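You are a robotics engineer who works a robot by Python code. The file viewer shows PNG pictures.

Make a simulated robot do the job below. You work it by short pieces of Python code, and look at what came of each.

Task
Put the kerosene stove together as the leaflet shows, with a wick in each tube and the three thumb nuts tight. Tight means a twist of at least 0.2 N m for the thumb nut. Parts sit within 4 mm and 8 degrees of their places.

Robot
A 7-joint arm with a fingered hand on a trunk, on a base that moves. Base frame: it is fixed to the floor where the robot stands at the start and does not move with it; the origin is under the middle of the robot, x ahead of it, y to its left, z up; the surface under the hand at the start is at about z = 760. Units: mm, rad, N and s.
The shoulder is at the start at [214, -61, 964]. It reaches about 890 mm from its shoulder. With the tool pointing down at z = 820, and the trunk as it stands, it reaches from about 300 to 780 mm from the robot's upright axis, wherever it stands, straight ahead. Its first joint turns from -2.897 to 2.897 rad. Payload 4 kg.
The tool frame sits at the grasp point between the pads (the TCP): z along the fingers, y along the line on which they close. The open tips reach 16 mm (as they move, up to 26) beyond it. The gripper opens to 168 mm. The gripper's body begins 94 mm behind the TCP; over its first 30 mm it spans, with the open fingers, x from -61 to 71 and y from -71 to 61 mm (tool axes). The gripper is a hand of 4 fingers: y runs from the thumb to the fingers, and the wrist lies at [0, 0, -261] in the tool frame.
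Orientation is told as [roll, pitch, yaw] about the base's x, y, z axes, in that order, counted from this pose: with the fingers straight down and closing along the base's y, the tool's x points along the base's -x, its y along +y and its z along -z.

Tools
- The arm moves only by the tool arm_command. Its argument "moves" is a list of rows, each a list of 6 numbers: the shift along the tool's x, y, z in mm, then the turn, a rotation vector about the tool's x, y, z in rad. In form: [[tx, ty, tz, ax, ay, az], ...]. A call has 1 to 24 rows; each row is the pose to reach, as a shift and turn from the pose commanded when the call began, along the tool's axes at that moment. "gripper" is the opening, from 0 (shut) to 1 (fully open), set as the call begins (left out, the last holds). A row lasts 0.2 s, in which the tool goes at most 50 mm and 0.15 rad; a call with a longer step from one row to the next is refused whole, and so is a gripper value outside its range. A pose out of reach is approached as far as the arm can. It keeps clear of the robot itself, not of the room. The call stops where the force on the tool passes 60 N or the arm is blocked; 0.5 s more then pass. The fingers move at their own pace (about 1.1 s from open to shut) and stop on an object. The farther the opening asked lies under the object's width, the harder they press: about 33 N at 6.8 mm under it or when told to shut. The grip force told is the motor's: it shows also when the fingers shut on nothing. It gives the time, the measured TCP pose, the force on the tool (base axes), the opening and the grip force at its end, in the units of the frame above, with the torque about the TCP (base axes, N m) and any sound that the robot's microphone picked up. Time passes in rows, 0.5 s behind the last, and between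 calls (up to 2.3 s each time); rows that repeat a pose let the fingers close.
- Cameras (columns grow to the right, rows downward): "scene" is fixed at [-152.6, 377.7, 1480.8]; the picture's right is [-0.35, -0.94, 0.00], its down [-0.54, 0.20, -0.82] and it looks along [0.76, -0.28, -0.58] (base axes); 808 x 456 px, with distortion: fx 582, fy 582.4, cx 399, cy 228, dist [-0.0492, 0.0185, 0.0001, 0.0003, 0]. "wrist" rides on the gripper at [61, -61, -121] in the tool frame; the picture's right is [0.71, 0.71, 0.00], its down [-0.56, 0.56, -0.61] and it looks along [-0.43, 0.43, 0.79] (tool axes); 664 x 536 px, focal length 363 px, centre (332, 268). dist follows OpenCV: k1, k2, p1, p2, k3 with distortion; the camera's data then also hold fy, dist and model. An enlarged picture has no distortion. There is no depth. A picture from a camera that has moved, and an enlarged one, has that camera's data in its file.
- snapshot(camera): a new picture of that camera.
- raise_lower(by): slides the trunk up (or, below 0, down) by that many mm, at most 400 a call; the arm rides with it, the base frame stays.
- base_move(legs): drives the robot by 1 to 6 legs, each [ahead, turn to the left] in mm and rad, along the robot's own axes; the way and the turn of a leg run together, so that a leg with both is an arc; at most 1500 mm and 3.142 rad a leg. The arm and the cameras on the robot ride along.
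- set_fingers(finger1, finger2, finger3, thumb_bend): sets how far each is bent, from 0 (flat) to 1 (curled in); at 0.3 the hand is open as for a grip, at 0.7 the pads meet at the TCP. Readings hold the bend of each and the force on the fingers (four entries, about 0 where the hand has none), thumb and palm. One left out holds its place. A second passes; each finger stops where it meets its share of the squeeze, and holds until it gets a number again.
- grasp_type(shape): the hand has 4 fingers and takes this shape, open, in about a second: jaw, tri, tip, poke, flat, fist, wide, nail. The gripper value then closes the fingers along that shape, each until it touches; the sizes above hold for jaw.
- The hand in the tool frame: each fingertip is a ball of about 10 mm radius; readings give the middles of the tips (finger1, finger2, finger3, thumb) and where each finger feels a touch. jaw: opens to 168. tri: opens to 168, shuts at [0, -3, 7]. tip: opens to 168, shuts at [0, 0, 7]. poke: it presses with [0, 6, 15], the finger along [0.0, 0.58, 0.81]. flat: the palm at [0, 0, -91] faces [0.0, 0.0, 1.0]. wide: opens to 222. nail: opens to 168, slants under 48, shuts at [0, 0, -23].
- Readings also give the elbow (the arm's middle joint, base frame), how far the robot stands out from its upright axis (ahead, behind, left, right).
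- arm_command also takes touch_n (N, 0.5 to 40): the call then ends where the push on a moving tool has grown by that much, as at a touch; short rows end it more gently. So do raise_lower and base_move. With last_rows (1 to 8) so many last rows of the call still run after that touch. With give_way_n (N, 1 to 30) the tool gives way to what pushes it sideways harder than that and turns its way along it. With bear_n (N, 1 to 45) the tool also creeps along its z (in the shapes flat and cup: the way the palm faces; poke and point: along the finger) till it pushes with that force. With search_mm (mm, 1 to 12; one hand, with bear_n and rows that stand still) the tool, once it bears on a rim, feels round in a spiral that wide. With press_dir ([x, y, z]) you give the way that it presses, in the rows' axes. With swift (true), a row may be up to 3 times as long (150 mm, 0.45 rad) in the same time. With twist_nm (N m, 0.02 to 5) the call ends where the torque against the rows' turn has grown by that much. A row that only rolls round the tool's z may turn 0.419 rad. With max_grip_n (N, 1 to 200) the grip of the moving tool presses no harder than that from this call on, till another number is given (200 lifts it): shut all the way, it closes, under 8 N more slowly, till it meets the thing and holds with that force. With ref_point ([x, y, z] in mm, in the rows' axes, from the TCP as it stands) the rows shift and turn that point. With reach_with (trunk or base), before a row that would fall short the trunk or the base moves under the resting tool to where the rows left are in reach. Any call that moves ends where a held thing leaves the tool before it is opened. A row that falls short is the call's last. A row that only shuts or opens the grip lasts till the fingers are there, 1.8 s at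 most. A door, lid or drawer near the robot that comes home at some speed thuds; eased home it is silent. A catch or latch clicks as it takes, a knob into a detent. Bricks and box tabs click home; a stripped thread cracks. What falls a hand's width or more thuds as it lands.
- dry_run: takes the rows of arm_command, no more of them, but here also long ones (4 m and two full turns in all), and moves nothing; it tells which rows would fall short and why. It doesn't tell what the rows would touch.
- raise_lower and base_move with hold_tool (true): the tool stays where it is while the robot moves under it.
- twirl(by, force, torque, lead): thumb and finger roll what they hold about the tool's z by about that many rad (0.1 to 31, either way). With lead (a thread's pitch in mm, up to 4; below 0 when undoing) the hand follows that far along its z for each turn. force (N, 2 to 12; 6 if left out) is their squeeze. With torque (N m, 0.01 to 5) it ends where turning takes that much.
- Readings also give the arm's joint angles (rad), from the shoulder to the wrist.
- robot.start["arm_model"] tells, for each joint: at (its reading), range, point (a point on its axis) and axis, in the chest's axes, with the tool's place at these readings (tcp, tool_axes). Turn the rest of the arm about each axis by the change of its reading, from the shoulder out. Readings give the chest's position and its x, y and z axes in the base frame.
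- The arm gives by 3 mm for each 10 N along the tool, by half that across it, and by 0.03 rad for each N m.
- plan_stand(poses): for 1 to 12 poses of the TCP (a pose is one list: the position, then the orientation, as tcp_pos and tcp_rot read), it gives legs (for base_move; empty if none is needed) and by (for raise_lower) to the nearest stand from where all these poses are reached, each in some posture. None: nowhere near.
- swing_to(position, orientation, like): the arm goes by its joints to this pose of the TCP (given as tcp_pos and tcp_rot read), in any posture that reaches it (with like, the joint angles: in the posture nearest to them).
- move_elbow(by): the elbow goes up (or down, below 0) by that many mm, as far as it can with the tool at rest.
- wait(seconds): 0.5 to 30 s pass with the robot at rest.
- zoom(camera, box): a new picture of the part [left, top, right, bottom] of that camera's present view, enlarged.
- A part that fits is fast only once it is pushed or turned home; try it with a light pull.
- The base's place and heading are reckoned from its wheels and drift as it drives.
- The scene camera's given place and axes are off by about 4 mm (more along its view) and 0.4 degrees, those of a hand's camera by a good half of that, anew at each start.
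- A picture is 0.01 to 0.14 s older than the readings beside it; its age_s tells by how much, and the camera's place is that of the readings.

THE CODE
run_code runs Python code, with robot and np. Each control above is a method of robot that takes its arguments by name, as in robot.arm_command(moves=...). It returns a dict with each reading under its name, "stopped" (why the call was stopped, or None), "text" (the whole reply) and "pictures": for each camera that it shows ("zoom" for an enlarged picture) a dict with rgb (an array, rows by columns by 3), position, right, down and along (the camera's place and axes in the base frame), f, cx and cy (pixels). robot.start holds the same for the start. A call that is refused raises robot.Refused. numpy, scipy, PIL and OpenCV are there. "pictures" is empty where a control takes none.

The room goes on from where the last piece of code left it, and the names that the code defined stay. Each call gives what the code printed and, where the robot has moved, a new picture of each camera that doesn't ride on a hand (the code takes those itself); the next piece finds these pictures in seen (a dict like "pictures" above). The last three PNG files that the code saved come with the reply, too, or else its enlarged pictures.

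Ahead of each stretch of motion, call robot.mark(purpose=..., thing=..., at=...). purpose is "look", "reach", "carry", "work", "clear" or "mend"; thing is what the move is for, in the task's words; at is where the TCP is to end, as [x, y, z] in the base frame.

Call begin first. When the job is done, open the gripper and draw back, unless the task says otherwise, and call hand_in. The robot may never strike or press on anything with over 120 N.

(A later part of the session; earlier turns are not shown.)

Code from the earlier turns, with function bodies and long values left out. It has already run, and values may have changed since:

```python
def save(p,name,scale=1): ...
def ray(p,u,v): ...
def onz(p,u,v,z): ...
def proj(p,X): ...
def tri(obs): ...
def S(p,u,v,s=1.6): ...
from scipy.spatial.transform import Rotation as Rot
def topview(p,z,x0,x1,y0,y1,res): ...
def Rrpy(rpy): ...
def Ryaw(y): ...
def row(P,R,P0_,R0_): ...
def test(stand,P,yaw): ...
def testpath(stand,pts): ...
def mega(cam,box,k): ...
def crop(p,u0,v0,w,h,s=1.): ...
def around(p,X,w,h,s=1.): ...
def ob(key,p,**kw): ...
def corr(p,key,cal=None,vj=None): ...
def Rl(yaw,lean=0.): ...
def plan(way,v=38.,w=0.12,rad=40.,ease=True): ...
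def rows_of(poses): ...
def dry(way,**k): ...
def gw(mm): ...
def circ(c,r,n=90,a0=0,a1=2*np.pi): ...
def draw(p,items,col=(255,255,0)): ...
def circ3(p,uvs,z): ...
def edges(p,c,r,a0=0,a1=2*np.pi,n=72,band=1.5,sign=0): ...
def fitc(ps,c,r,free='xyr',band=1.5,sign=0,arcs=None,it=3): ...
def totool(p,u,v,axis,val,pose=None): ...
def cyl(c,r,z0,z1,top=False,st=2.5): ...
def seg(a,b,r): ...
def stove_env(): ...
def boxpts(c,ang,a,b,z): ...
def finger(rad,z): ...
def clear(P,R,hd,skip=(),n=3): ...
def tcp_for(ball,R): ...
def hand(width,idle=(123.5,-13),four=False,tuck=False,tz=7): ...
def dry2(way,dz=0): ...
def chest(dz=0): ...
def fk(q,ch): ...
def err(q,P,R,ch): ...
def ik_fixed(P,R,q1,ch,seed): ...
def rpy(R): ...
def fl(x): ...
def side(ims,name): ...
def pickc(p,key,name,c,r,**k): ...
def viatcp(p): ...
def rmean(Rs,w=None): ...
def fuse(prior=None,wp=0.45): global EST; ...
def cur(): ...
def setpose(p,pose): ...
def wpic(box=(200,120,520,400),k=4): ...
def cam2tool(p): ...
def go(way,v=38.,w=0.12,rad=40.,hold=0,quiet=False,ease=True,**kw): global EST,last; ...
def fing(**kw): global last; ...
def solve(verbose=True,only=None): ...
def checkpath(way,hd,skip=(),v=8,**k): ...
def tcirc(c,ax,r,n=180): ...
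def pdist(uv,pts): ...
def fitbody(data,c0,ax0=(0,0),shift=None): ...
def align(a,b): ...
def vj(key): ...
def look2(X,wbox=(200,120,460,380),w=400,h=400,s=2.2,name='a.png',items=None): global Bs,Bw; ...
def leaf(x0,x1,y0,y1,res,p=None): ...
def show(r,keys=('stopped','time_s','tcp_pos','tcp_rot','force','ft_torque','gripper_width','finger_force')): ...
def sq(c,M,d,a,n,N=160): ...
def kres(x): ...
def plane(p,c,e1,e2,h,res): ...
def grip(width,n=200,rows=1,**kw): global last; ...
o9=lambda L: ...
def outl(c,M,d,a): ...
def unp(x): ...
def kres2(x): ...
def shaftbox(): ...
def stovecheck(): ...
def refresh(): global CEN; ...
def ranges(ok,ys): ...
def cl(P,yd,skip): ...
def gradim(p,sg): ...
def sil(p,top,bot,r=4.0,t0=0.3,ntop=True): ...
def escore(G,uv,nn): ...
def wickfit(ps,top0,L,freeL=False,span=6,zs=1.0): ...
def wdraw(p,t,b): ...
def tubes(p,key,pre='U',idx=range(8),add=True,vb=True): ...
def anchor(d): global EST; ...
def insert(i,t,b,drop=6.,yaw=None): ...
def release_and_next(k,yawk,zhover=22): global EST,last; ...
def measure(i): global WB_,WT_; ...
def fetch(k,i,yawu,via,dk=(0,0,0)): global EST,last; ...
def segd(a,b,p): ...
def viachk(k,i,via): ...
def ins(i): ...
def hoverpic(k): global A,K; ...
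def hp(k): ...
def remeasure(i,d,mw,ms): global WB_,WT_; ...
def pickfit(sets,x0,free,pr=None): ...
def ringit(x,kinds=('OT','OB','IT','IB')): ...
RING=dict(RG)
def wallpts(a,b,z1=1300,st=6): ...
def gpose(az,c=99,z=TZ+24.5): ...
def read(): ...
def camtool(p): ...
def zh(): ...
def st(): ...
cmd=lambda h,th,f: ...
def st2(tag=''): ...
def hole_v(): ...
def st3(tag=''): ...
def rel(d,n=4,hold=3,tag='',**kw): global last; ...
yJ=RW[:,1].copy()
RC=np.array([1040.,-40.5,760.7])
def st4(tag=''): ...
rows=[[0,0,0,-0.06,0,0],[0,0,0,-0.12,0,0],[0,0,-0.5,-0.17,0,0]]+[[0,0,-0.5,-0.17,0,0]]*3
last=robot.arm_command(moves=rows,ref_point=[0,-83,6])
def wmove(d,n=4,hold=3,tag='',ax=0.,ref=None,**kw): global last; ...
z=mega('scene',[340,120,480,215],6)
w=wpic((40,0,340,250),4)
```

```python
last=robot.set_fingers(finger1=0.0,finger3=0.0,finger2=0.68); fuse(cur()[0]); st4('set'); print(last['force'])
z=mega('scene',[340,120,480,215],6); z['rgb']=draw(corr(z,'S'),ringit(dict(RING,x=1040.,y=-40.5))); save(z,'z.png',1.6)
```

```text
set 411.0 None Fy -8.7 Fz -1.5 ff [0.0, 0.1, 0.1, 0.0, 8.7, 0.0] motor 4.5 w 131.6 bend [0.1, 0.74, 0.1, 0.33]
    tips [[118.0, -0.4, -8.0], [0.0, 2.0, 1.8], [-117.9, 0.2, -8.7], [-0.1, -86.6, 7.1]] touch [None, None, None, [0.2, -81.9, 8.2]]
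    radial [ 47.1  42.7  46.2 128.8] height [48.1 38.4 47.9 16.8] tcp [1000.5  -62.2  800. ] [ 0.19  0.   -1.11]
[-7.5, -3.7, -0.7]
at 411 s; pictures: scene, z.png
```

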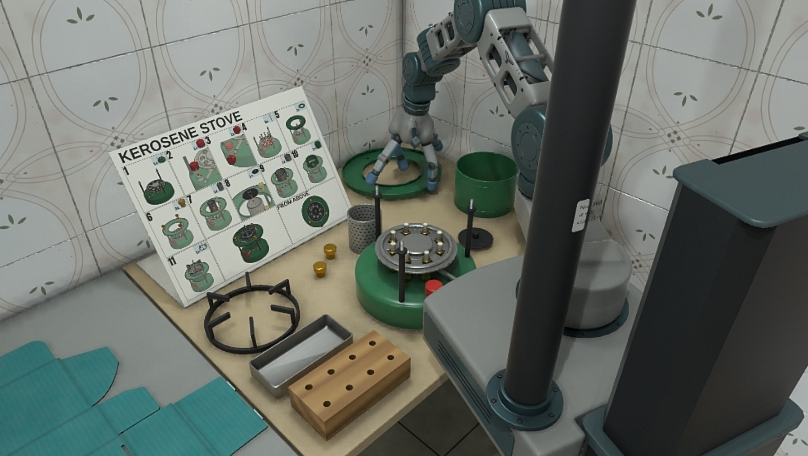

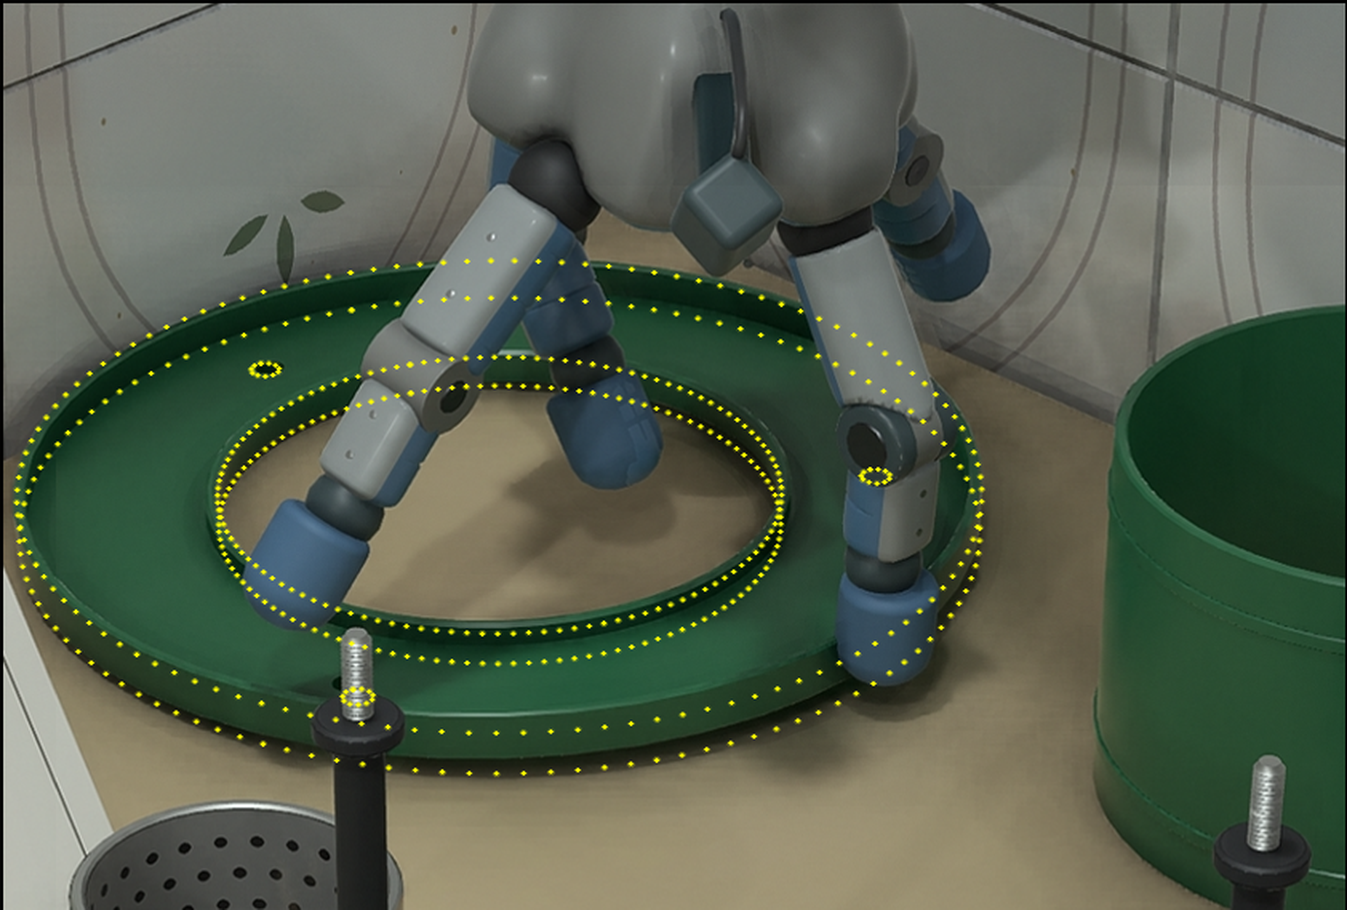

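```python
U=np.array([np.cos(np.radians(26.5)),np.sin(np.radians(26.5)),0]); Zv=np.array([0,0,1.])
wmove(-6*U+4*Zv,n=4,hold=4,tag='back6'); print(last['force'])
```

```text
back6 413.2 None Fy -5.3 Fz -1.4 ff [0.1, 0.0, 0.0, 0.0, 5.3, 0.0] motor 2.9 w 137.8 bend [0.0, 0.68, 0.06, 0.34]
    tips [[125.6, 0.1, -15.4], [0.2, 12.5, 7.0], [-123.1, -0.1, -13.5], [0.3, -81.6, 7.6]] touch [None, None, None, [-0.3, -78.3, 8.8]]
    radial [ 52.2  35.5  51.4 127.7] height [58.4 38.2 55.3 19.6] tcp [996.6 -63.3 802.8] [ 0.19  0.01 -1.11]
[-5.3, -2.3, -1.6]
at 413 s; pictures: scene
```

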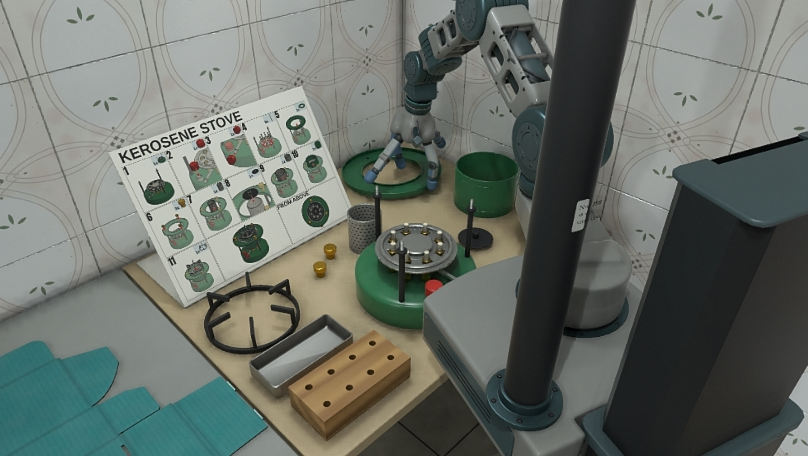

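```python
wmove(7*U,n=3,hold=0,tag='fwd')
last=robot.arm_command(moves=[[0,0,0,0,0,0]]*8,gripper=0.0,max_grip_n=12); fuse(cur()[0]); st4('grip12'); print(last['force'])
z=mega('scene',[340,120,480,215],6); z['rgb']=draw(corr(z,'S'),ringit(dict(RING,x=1040.,y=-40.5))); save(z,'z.png',1.6)
```

```text
fwd 414.1 None Fy -10.3 Fz -1.1 ff [0.0, 0.1, 0.0, 0.0, 9.6, 0.0] motor 5.0 w 143.4 bend [0.0, 0.68, 0.06, 0.33]
    tips [[129.9, 1.1, -19.3], [0.2, 12.5, 7.0], [-123.1, -0.1, -13.5], [-0.3, -85.9, 7.2]] touch [None, None, None, [-0.4, -82.0, 8.3]]
    radial [ 47.5  31.2  47.1 127.9] height [62.5 38.  55.1 19.7] tcp [1000.3  -61.2  802.8] [ 0.18  0.01 -1.11]
grip12 416.2 None Fy -4.4 Fz 0.6 ff [0.0, 0.0, 0.1, 0.0, 6.0, 0.0] motor 11.8 w 72.3 bend [0.26, 0.78, 0.26, 0.35]
    tips [[98.6, 0.3, 4.1], [-0.7, -8.0, -3.2], [-99.5, 1.3, 5.6], [0.1, -77.8, 8.2]] touch [None, None, None, [1.3, -86.9, 16.3]]
    radial [ 43.2  52.3  41.2 118.9] height [38.8 44.1 36.8 20.2] tcp [1000.9  -60.3  802.6] [ 0.18  0.   -1.1 ]
[-5.6, -3.1, 0.7]
at 418 s; pictures: scene, z.png
```

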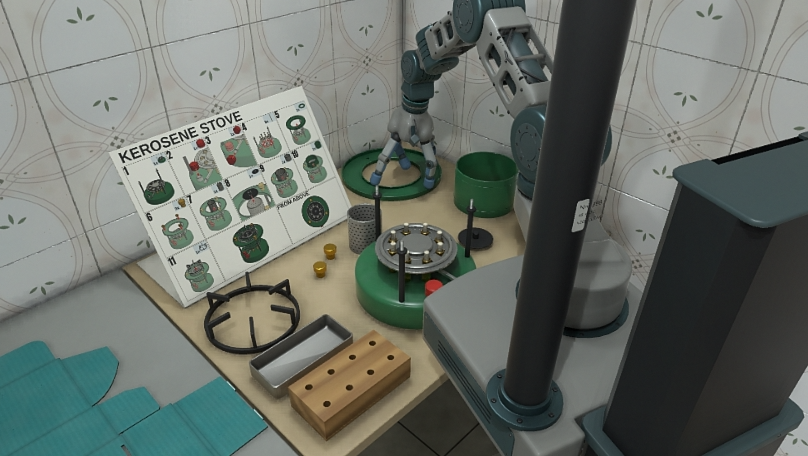

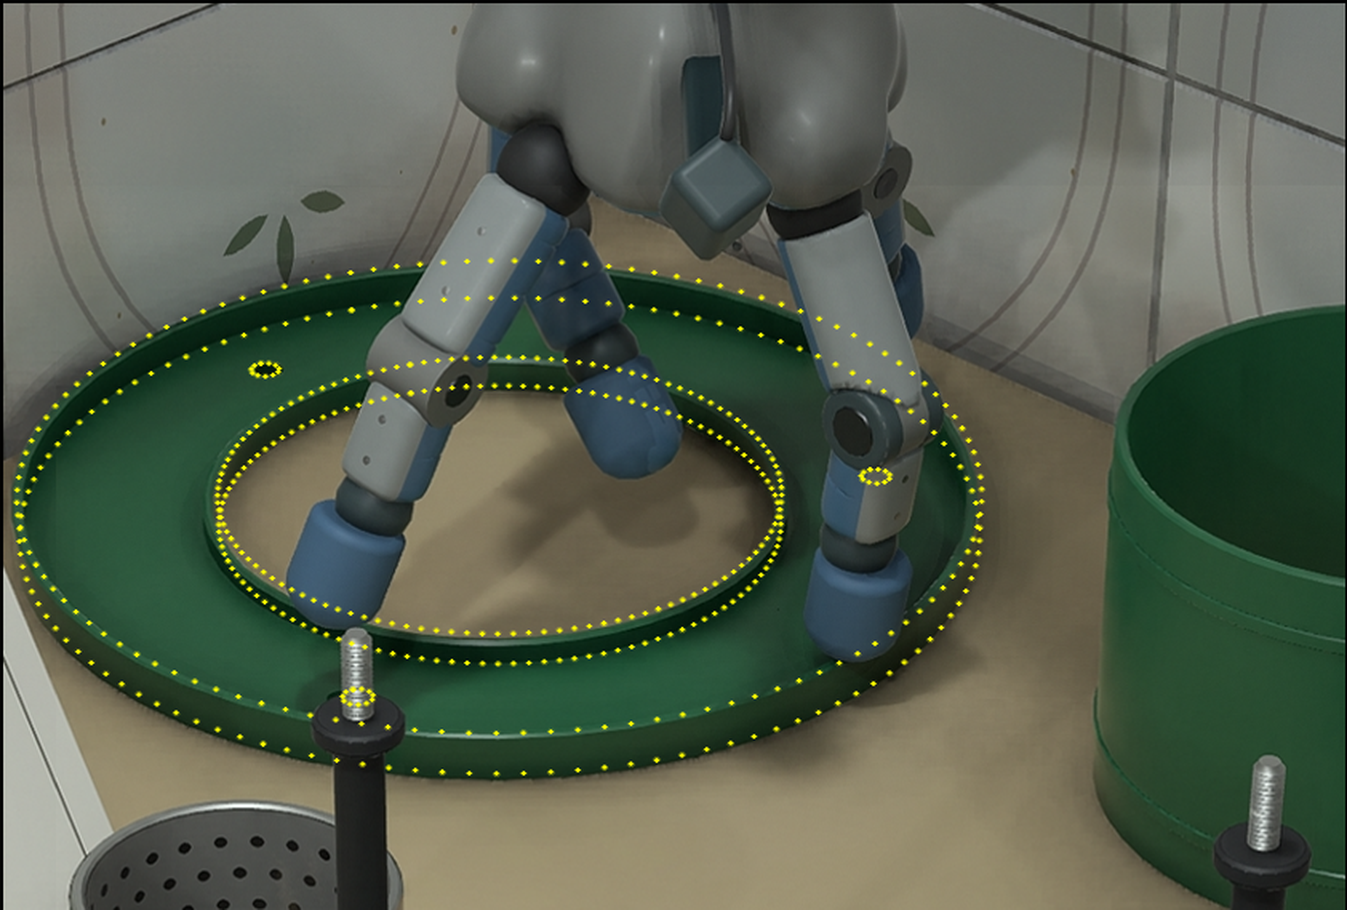

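```python
robot.mark(purpose='mend',thing='green top ring',at=[1001.,-60.,791.])
last=robot.set_fingers(thumb_bend=0.25); fuse(cur()[0]); st4('back')
if not (last.get('touch') and last['touch'][3]):
    last=robot.wait(seconds=0.5); st4('w')
    P,R=cur(); h=(P+R@np.array([0,-86,7.3]))[2]-760.2; print('h',h)
    if last['fingertips'][3][1]<-93: wmove([0,0,8.4-h],n=4,hold=2,tag='down')
```

```text
back 420.1 None Fy -1.2 Fz 1.8 ff [0.1, 0.0, 0.1, 0.0, 0.0, 0.1] motor 0.1 w 124.9 bend [0.27, 0.78, 0.27, 0.23]
    tips [[96.6, 0.6, 5.5], [-0.7, -8.0, -3.2], [-97.5, -0.1, 5.4], [0.1, -101.4, 2.8]] touch None
    radial [ 38.5  48.1  38.1 138.5] height [38.9 45.5 38.3 21.5] tcp [1004.5  -58.   804.1] [ 0.2  0.  -1.1]
w 420.6 None Fy 0.0 Fz 0.1 ff [0.1, 0.0, 0.0, 0.0, 0.1, 0.0] motor 0.0 w 124.5 bend [0.27, 0.78, 0.27, 0.25]
    tips [[96.6, 0.6, 5.5], [-0.7, -8.0, -3.2], [-97.5, -0.1, 5.4], [0.2, -99.6, 3.5]] touch None
    radial [ 38.5  48.1  38.1 136.6] height [38.9 45.5 38.3 21.2] tcp [1004.5  -58.   804.1] [ 0.2  0.  -1.1]
h 20.107925286527916
down 422.0 None Fy 0.3 Fz 0.1 ff [0.0, 0.1, 0.0, 0.1, 0.1, 0.0] motor 0.1 w 124.5 bend [0.27, 0.78, 0.27, 0.25]
    tips [[96.6, 0.6, 5.5], [-0.7, -8.0, -3.2], [-97.5, -0.1, 5.4], [0.2, -99.6, 3.5]] touch None
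    radial [ 39.4  49.1  39.2 137.6] height [26.4 33.1 25.9  8.6] tcp [1004.   -59.3  791.7] [ 0.2  0.  -1.1]
at 422 s; pictures: scene
```

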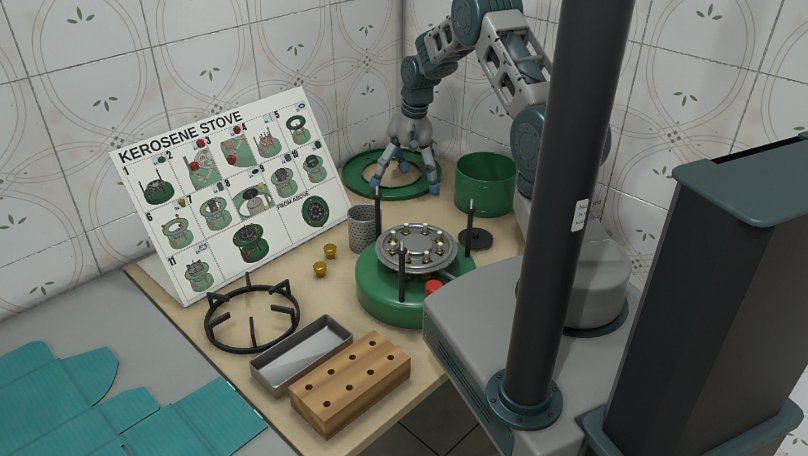

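```python
robot.mark(purpose='work',thing='green top ring',at=[975.,-73.,810.])
last=robot.arm_command(moves=[[0,0,0,0,0,0]]*10,gripper=0.0,max_grip_n=7); fuse(cur()[0]); st4('7N'); print(last['force'])
def okthumb(fmin=3):
    t=last.get('touch'); 
    return bool(t and t[3] and last['finger forces'][4]>fmin and t[3][1]>last['fingertips'][3][1]+1)
if okthumb(2):
    last=robot.arm_command(moves=[[0,0,0,0,0,0]]*5,max_grip_n=12); fuse(cur()[0]); st4('12N'); print(last['force'])
    if okthumb(7):
        wmove([0,0,14],n=6,hold=2,tag='up14')
z=mega('scene',[340,120,480,215],6); z['rgb']=draw(corr(z,'S'),ringit(dict(RING,x=1040.,y=-40.5))); save(z,'z.png',1.6)
```

```text
7N 424.5 None Fy -4.2 Fz 1.6 ff [0.0, 0.0, 0.0, 0.1, 5.5, 0.0] motor 7.3 w 74.5 bend [0.27, 0.76, 0.25, 0.32]
    tips [[98.2, 0.8, 5.1], [0.6, -5.6, 1.3], [-99.9, -0.2, 3.8], [0.4, -87.5, 6.9]] touch [None, None, None, [-0.3, -85.0, 6.8]]
    radial [ 42.1  48.9  42.9 128.4] height [27.1 29.3 27.5  8.9] tcp [1001.6  -61.2  791.8] [ 0.18  0.   -1.11]
[-4.9, -3.1, 1.7]
12N 426.3 None Fy -8.0 Fz 2.5 ff [0.0, 0.0, 0.0, 0.1, 9.3, 0.1] motor 12.0 w 70.8 bend [0.27, 0.79, 0.27, 0.33]
    tips [[97.3, -0.6, 5.2], [-0.3, -13.0, -3.3], [-97.1, -0.6, 4.4], [0.7, -85.0, 8.3]] touch [None, None, None, [-0.4, -80.3, 6.9]]
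    radial [ 43.9  57.5  43.9 126.4] height [27.3 33.  27.1  9. ] tcp [1001.   -61.3  792.2] [ 0.18  0.01 -1.11]
[-7.6, -4.0, 2.4]
up14 429.0 None Fy 0.2 Fz 0.2 ff [0.1, 0.0, 0.0, 0.0, 0.0, 0.0] motor 0.0 w 51.1 bend [0.04, 0.71, 0.05, 0.44]
    tips [[124.4, 0.3, -13.2], [-0.1, 6.0, 6.6], [-123.1, 0.0, -11.7], [0.7, -64.7, 6.6]] touch None
    radial [ 43.7  33.6  42.5 103. ] height [59.6 41.  57.6 27.3] tcp [1003.2  -58.2  806.5] [ 0.2  0.  -1.1]
at 431 s; pictures: scene, z.png
```

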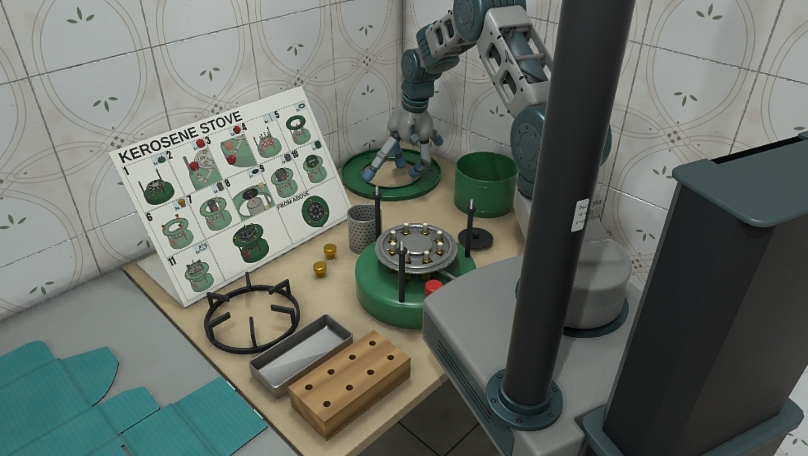

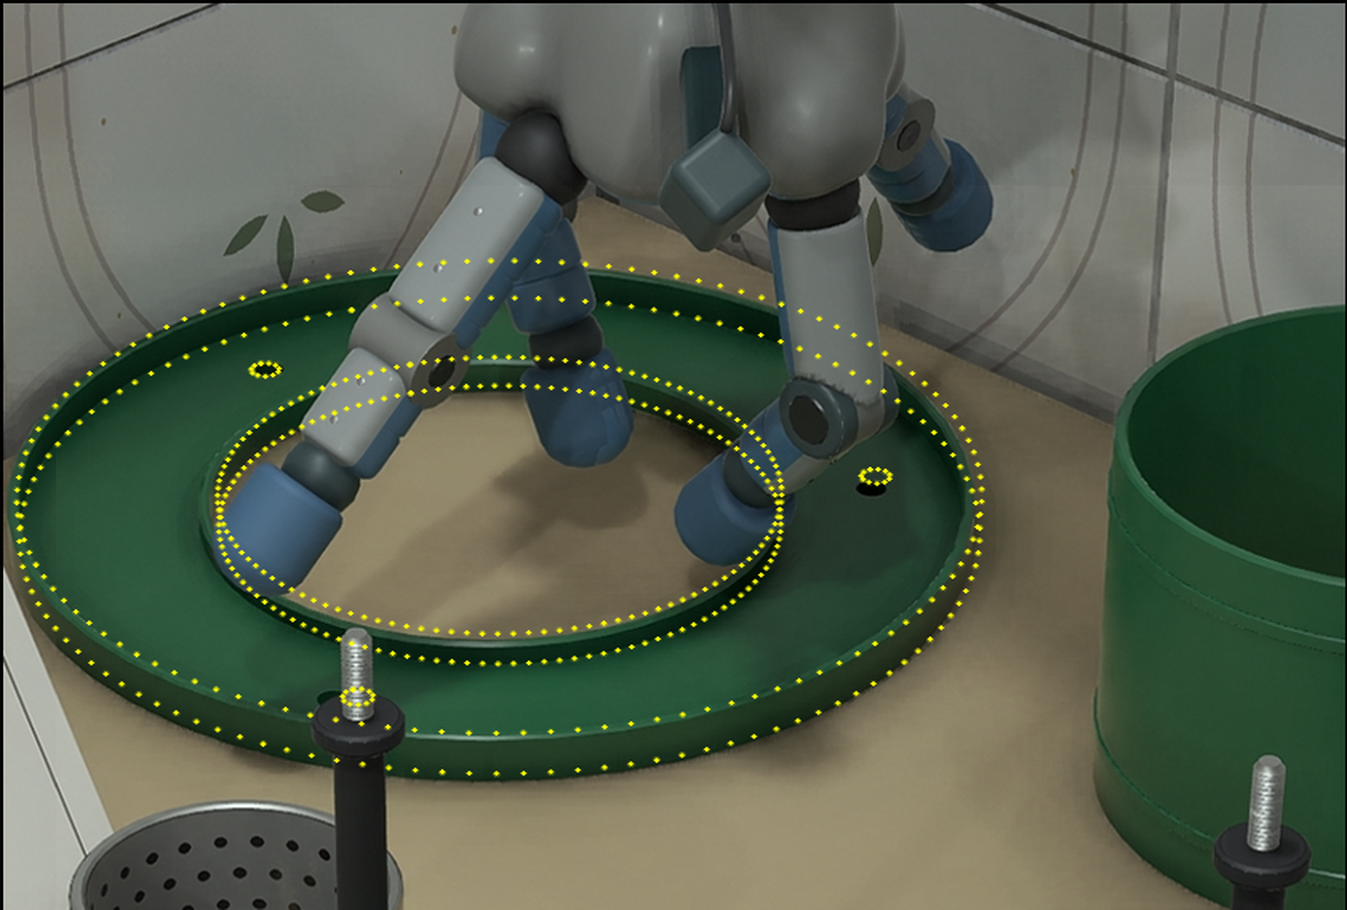

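```python
robot.mark(purpose='mend',thing='green top ring',at=[1001.,-60.,791.])
# reach check for the later leaning poses (no motion)
def rpose(rho,h,pitch,C=None,az=206.5):
    C=RC if C is None else C; a=np.radians(az); R=Ryaw(a-np.pi*1.5)@Rot.from_rotvec([np.radians(pitch),0,0]).as_matrix()
    return np.array([C[0]+rho*np.cos(a),C[1]+rho*np.sin(a),760.2+h]),R
for rho,h,pt in [(83,25,20),(83,25,23),(83,25,26),(93,25,32),(115,25,32),(130,25,32)]:
    print(rho,pt,end=' '); dry([rpose(rho,h,pt)])
last=robot.arm_command(moves=[[0,0,0,0,0,0]],max_grip_n=7)
last=robot.set_fingers(thumb_bend=0.26); fuse(cur()[0]); st4('back')
last=robot.wait(seconds=0.5); st4('w')
w=wpic((60,40,620,500),2); W_t2=w
w=dict(w); w['rgb']=draw(corr(w,'Wx'),ringit(dict(RING,x=1040.,y=-40.5))); save(w,'w.png')
```

```text
83 20 would fall short: row 6 (row 6: the arm can't take that pose from this posture; short by 5.0 mm and 0.07 rad; the last pose is in reach with the trunk moved by -50.0 mm; with reach_with the robot looks for a place from which the rows are in reach)
83 23 would fall short: row 6, 7 (row 6: the arm can't take that pose from this posture; short by 7.0 mm and 0.087 rad; no clear posture reaches the last pose from here; it does with the base 100.0 mm ahead and 0.0 to the left; it does with the tool turned by [0.227, -0.087, -0.07] rad about the base axes; with reach_with the robot looks for a place from which the rows are in reach)
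83 26 would fall short: row 6, 7 (row 6: the arm can't take that pose from this posture; short by 10.0 mm and 0.14 rad; no clear posture reaches the last pose from here; it does with the base 100.0 mm ahead and 0.0 to the left; it does with the tool turned by [0.227, -0.087, -0.087] rad about the base axes; with reach_with the robot looks for a place from which the rows are in reach)
93 32 would fall short: row 6, 7, 8 (row 6: the arm can't take that pose from this posture; short by 8.0 mm and 0.14 rad; no clear posture reaches the last pose from here; it does with the base 100.0 mm ahead and 0.0 to the left; it does with the tool turned by [0.122, -0.227, 0.0] rad about the base axes; with reach_with the robot looks for a place from which the rows are in reach)
115 32 would fall short: row 6, 7, 8 (row 6: the arm can't take that pose from this posture; short by 9.0 mm and 0.087 rad; no clear posture reaches the last pose from here; it does with the base 100.0 mm ahead and 0.0 to the left; it does with the tool turned by [0.227, -0.087, -0.105] rad about the base axes; with reach_with the robot looks for a place from which the rows are in reach)
130 32 would fall short: row 6, 7, 8 (row 6: the arm can't take that pose from this posture; short by 6.0 mm and 0.052 rad; no clear posture reaches the last pose from here; it does with the base 100.0 mm ahead and 0.0 to the left; it does with the tool turned by [0.227, -0.087, -0.105] rad about the base axes; with reach_with the robot looks for a place from which the rows are in reach)
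back 434.2 None Fy 0.0 Fz 0.3 ff [0.0, 0.0, 0.1, 0.2, 0.1, 0.0] motor 0.1 w 108.3 bend [0.12, 0.77, 0.12, 0.65]
    tips [[115.2, -0.6, -4.8], [0.3, -7.4, -0.7], [-115.9, -0.3, -6.2], [-0.7, -38.3, 14.8]] touch None
    radial [42.9 48.2 41.7 75.5] height [51.1 45.6 52.1 24.4] tcp [1003.2  -58.2  806.5] [ 0.2  0.  -1.1]
w 434.7 None Fy 0.1 Fz 0.1 ff [0.0, 0.1, 0.0, 0.0, 0.1, 0.1] motor 0.1 w 113.7 bend [0.12, 0.77, 0.12, 0.31]
    tips [[115.2, -0.6, -4.8], [0.3, -7.4, -0.7], [-115.9, -0.3, -6.2], [-0.4, -53.5, 16.1]] touch None
    radial [42.9 48.2 41.7 90.2] height [51.1 45.6 52.1 20.2] tcp [1003.2  -58.2  806.5] [ 0.2  0.  -1.1]
at 435 s; pictures: scene, w.png
```

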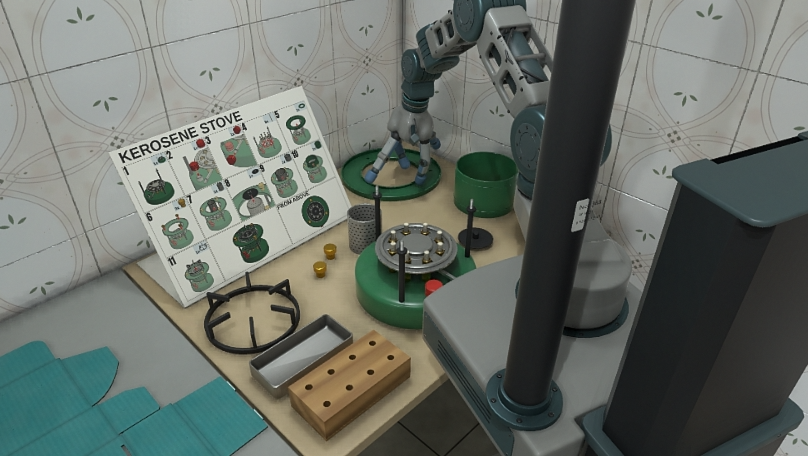

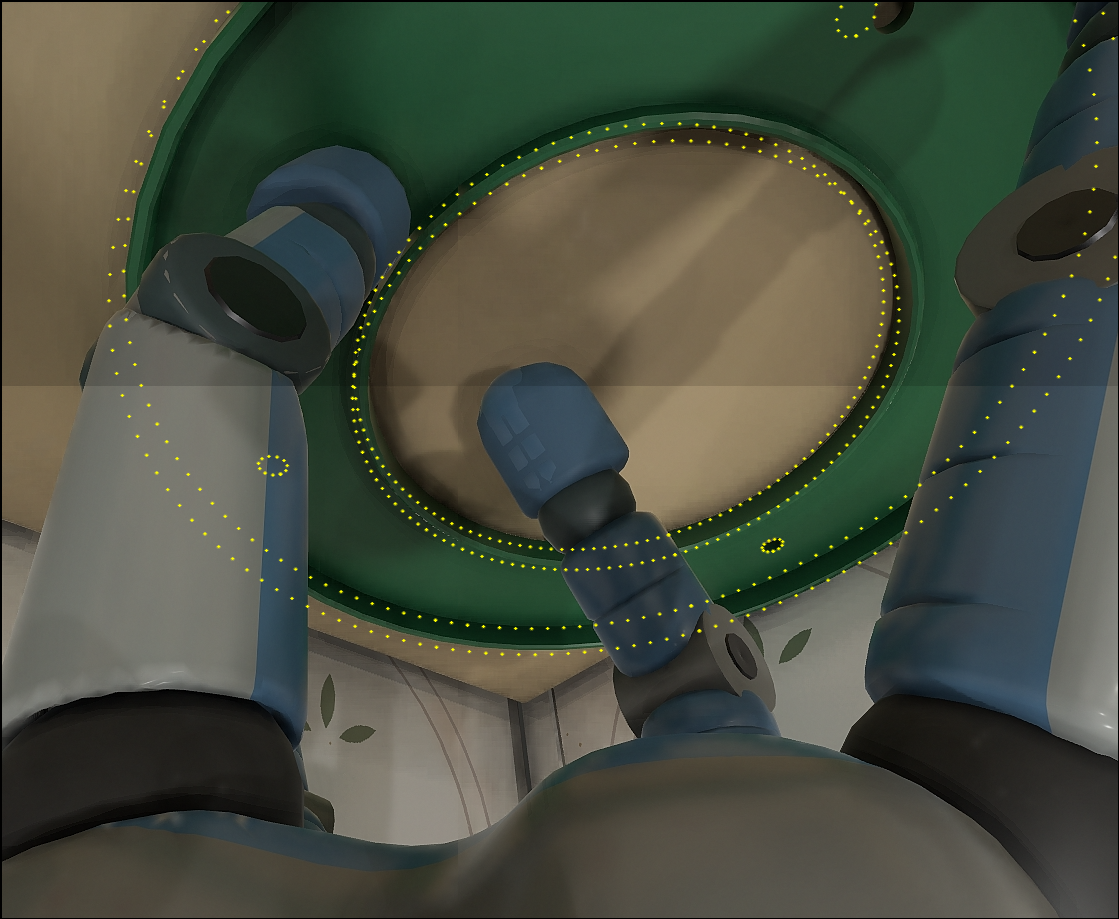

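```python
last=robot.wait(seconds=1.5); st4('w')
w=wpic((60,0,620,460),2); W_t2=w
w=dict(w); w['rgb']=draw(corr(w,'Wx'),ringit(dict(RING,x=1040.,y=-40.5))); save(w,'w.png')
```

```text
w 436.2 None Fy 0.6 Fz 0.0 ff [0.0, 0.0, 0.0, 0.0, 0.5, 0.1] motor 0.3 w 128.4 bend [0.12, 0.77, 0.12, 0.3]
    tips [[115.2, -0.6, -4.8], [0.3, -7.4, -0.7], [-115.9, -0.3, -6.2], [0.0, -85.1, 11.5]] touch [None, None, None, [5.8, -93.1, 17.5]]
    radial [ 42.9  48.2  41.7 122.1] height [51.1 45.6 52.1 18.5] tcp [1003.2  -58.2  806.5] [ 0.2  0.  -1.1]
at 436 s; pictures: scene, w.png
```

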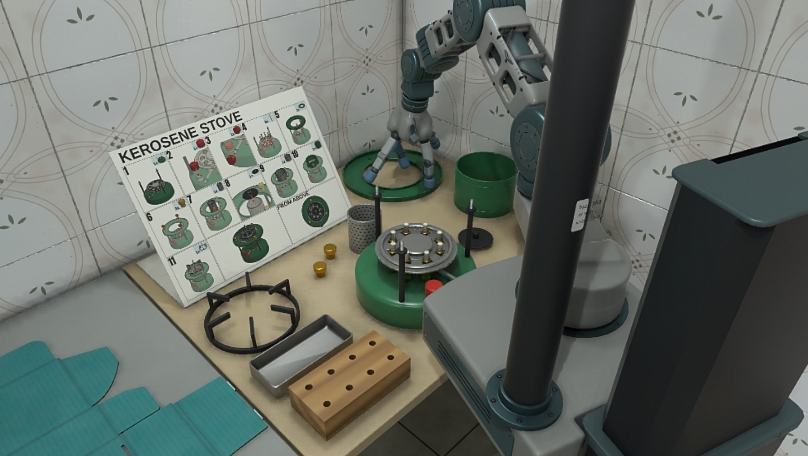

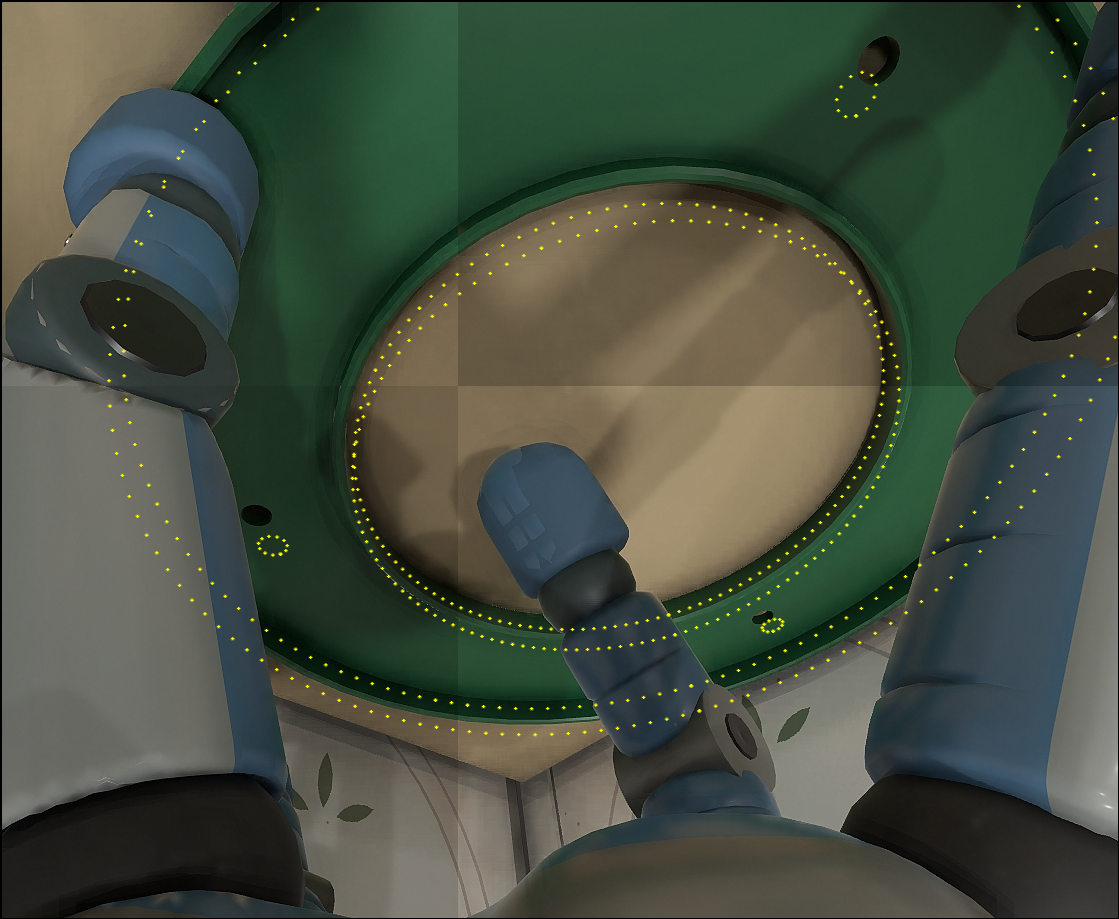

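```python
P,R=cur()
go([(P+7*Zv,R),(P+7*Zv-9*U,R)],v=6,rad=2,hold=4,quiet=True); st4('free')
w=wpic((60,0,620,460),2); W_t3=w
x,e,n=fitc(corr(w,'Wx'),[1033,-41,760.7+8.7],73.1,free='xy',band=4,arcs=[(np.radians(100),np.radians(260))]); print(x,e,n)
w=dict(w); w['rgb']=draw(corr(w,'Wx'),ringit(dict(RING,x=x[0],y=x[1]))); save(w,'w.png')
```

```text
free 437.9 None Fy 0.3 Fz 0.0 ff [0.1, 0.0, 0.0, 0.0, 0.1, 0.1] motor 0.0 w 136.6 bend [0.12, 0.77, 0.12, 0.26]
    tips [[115.2, -0.6, -4.8], [0.3, -7.4, -0.7], [-115.9, -0.3, -6.2], [-0.4, -98.5, 4.5]] touch None
    radial [ 52.2  57.5  51.  145.9] height [58.4 52.8 59.3 30. ] tcp [994.8 -62.2 813.7] [ 0.2  0.  -1.1]
[1032.02  -41.29  769.4    73.1 ] 0.85 72
at 438 s; pictures: scene, w.png
```

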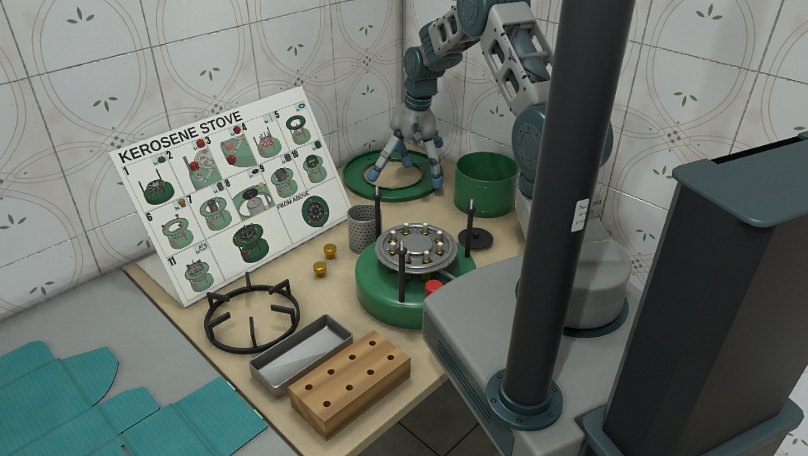

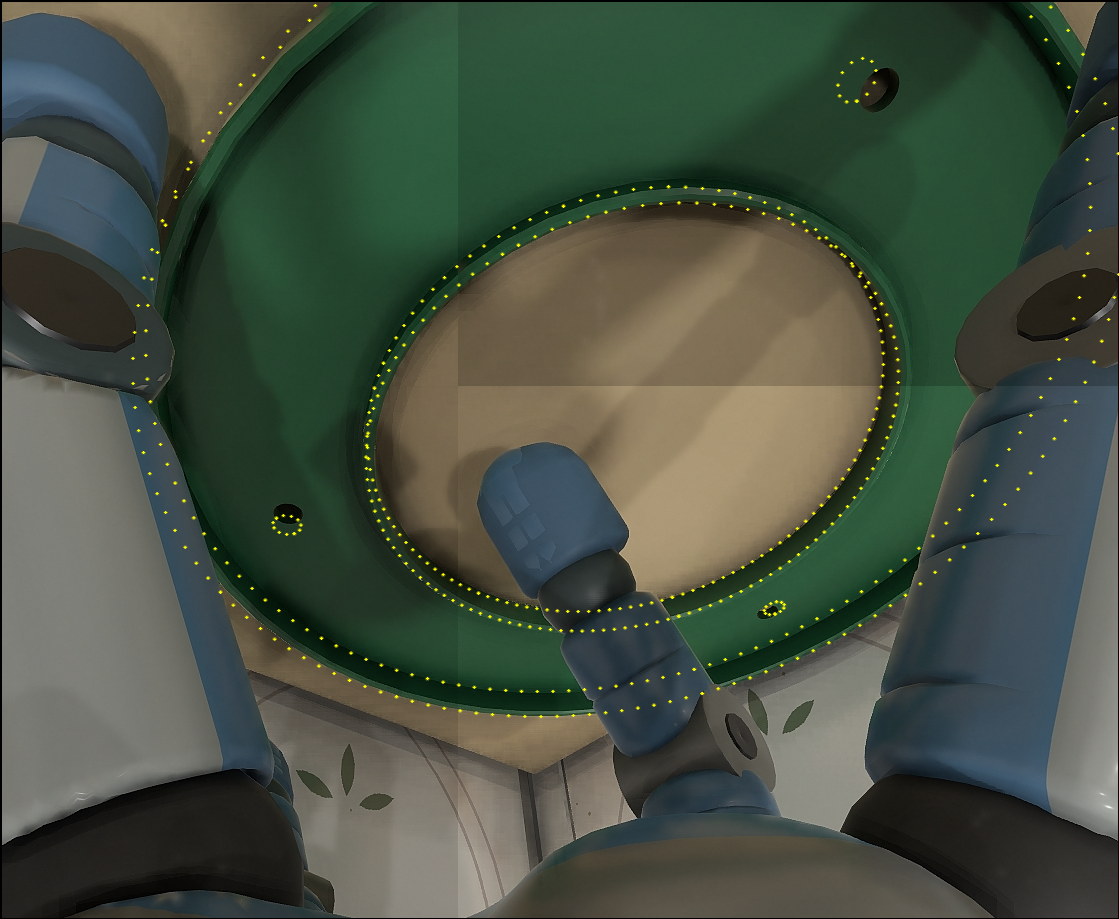

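```python
Vv=np.array([-U[1],U[0],0]); RC=np.array([1040.,-40.5,760.7])+3*Vv
robot.mark(purpose='work',thing='green top ring',at=[1000.,-57.,803.])
P,R=cur(); h=(P+R@np.array([0,-86,7.3]))[2]-760.2
P1=P+3*Vv+(8.2-h)*Zv; P2=P1+11*U
go([(P1,R),(P2,R)],v=6,rad=2,hold=1,quiet=True); st4('low')
last=robot.arm_command(moves=[[0,0,0,0,0,0]]*12,gripper=0.0,max_grip_n=7); fuse(cur()[0]); st4('7N'); print(last['force'])
if okthumb(3.5):
    wmove([0,0,11],n=7,hold=3,tag='up11')
z=mega('scene',[340,120,480,215],6); z['rgb']=draw(corr(z,'S'),ringit(dict(RING,x=RC[0],y=RC[1],yaw=.3))); save(z,'z.png',1.6)
```

```text
low 439.6 None Fy -0.9 Fz 0.0 ff [0.1, 0.0, 0.0, 0.1, 0.8, 0.1] motor 0.1 w 137.2 bend [0.12, 0.77, 0.12, 0.25]
    tips [[115.2, -0.6, -4.8], [0.3, -7.4, -0.7], [-115.9, -0.3, -6.2], [0.2, -99.5, 4.0]] touch [None, None, None, [-0.2, -93.8, 1.6]]
    radial [ 41.2  46.5  40.  136. ] height [37.  31.4 37.9  9.1] tcp [1003.6  -55.2  792.3] [ 0.19  0.   -1.1 ]
7N 442.1 None Fy -4.3 Fz 1.6 ff [0.0, 0.0, 0.0, 0.1, 5.6, 0.0] motor 7.3 w 78.2 bend [0.17, 0.76, 0.27, 0.3]
    tips [[108.9, -0.1, -1.1], [0.3, -5.3, 0.7], [-98.7, 0.4, 5.2], [0.5, -89.5, 7.6]] touch [None, None, None, [-0.3, -85.6, 7.8]]
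    radial [ 42.7  47.1  40.4 128.7] height [33.5 30.4 26.8  8.2] tcp [1001.6  -57.9  792.3] [ 0.18  0.   -1.1 ]
[-4.7, -2.0, 2.1]
up11 444.8 None Fy -5.0 Fz -1.6 ff [0.0, 0.0, 0.0, 0.1, 4.8, 0.1] motor 7.4 w 78.2 bend [0.17, 0.76, 0.27, 0.3]
    tips [[108.9, -0.1, -1.1], [0.3, -5.3, 0.7], [-98.7, 0.4, 5.2], [0.5, -89.5, 7.6]] touch [None, None, None, [0.1, -86.2, 6.1]]
    radial [ 42.4  46.7  39.8 128.1] height [44.4 41.1 37.3 18.3] tcp [1001.4  -56.3  803. ] [ 0.19  0.01 -1.1 ]
at 447 s; pictures: scene, z.png
```

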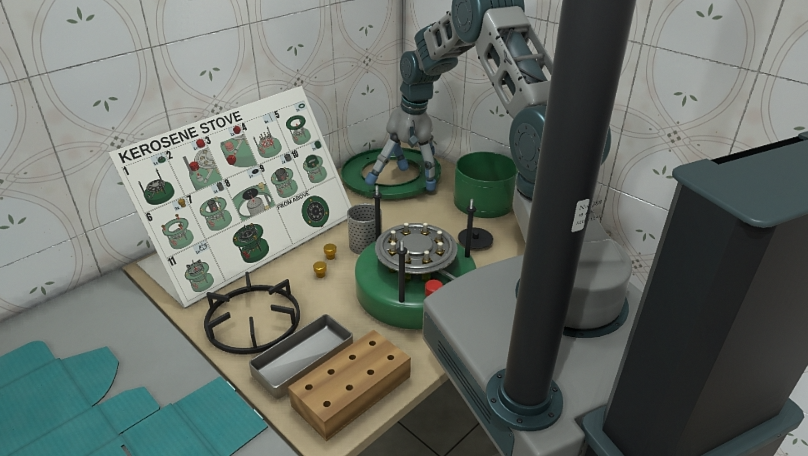

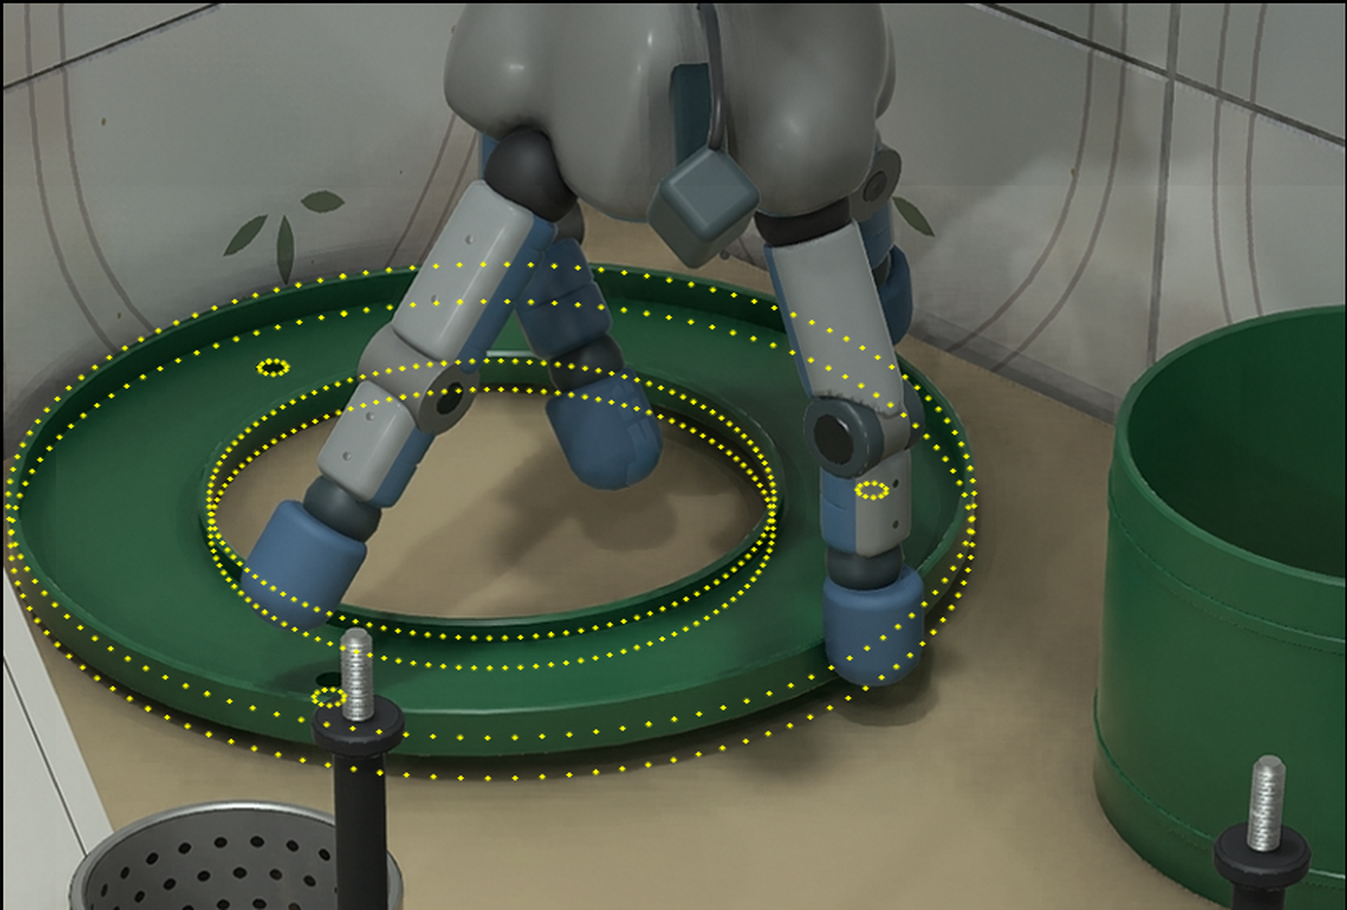

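```python
last=robot.arm_command(moves=[[0,0,0,0,0,0]]*3,max_grip_n=9); st4('9N')
wmove(-8*U,n=8,hold=1,tag='back8')
if okthumb(4.5): wmove(-12*U,n=10,hold=1,tag='back20')
z=mega('scene',[340,120,480,215],6); z['rgb']=draw(corr(z,'S'),ringit(dict(RING,x=RC[0],y=RC[1],yaw=.3))); save(z,'z.png',1.6)
```

```text
9N 449.8 None Fy -5.5 Fz -1.4 ff [0.1, 0.0, 0.0, 0.0, 6.5, 0.0] motor 9.2 w 76.6 bend [0.17, 0.78, 0.27, 0.31]
    tips [[108.9, -0.1, -1.1], [0.1, -9.8, -1.2], [-98.7, 0.4, 5.2], [-0.9, -89.0, 8.6]] touch [None, None, None, [0.4, -85.1, 8.1]]
    radial [ 42.4  51.5  39.8 127.4] height [44.4 42.1 37.3 17.5] tcp [1001.4  -56.3  803. ] [ 0.19  0.01 -1.1 ]
back8 452.0 None Fy -1.2 Fz 2.4 ff [0.0, 0.0, 0.0, 0.0, 2.4, 0.0] motor 8.6 w 76.0 bend [0.17, 0.77, 0.27, 0.32]
    tips [[108.9, -0.1, -1.1], [0.6, -8.7, -1.5], [-98.7, 0.4, 5.2], [0.2, -79.9, 10.3]] touch [None, None, None, [0.5, -81.6, 16.1]]
    radial [ 47.6  55.3  44.4 123. ] height [44.  42.6 37.6 17.5] tcp [996.9 -58.2 802.9] [ 0.19  0.   -1.1 ]
at 454 s; pictures: scene, z.png
```

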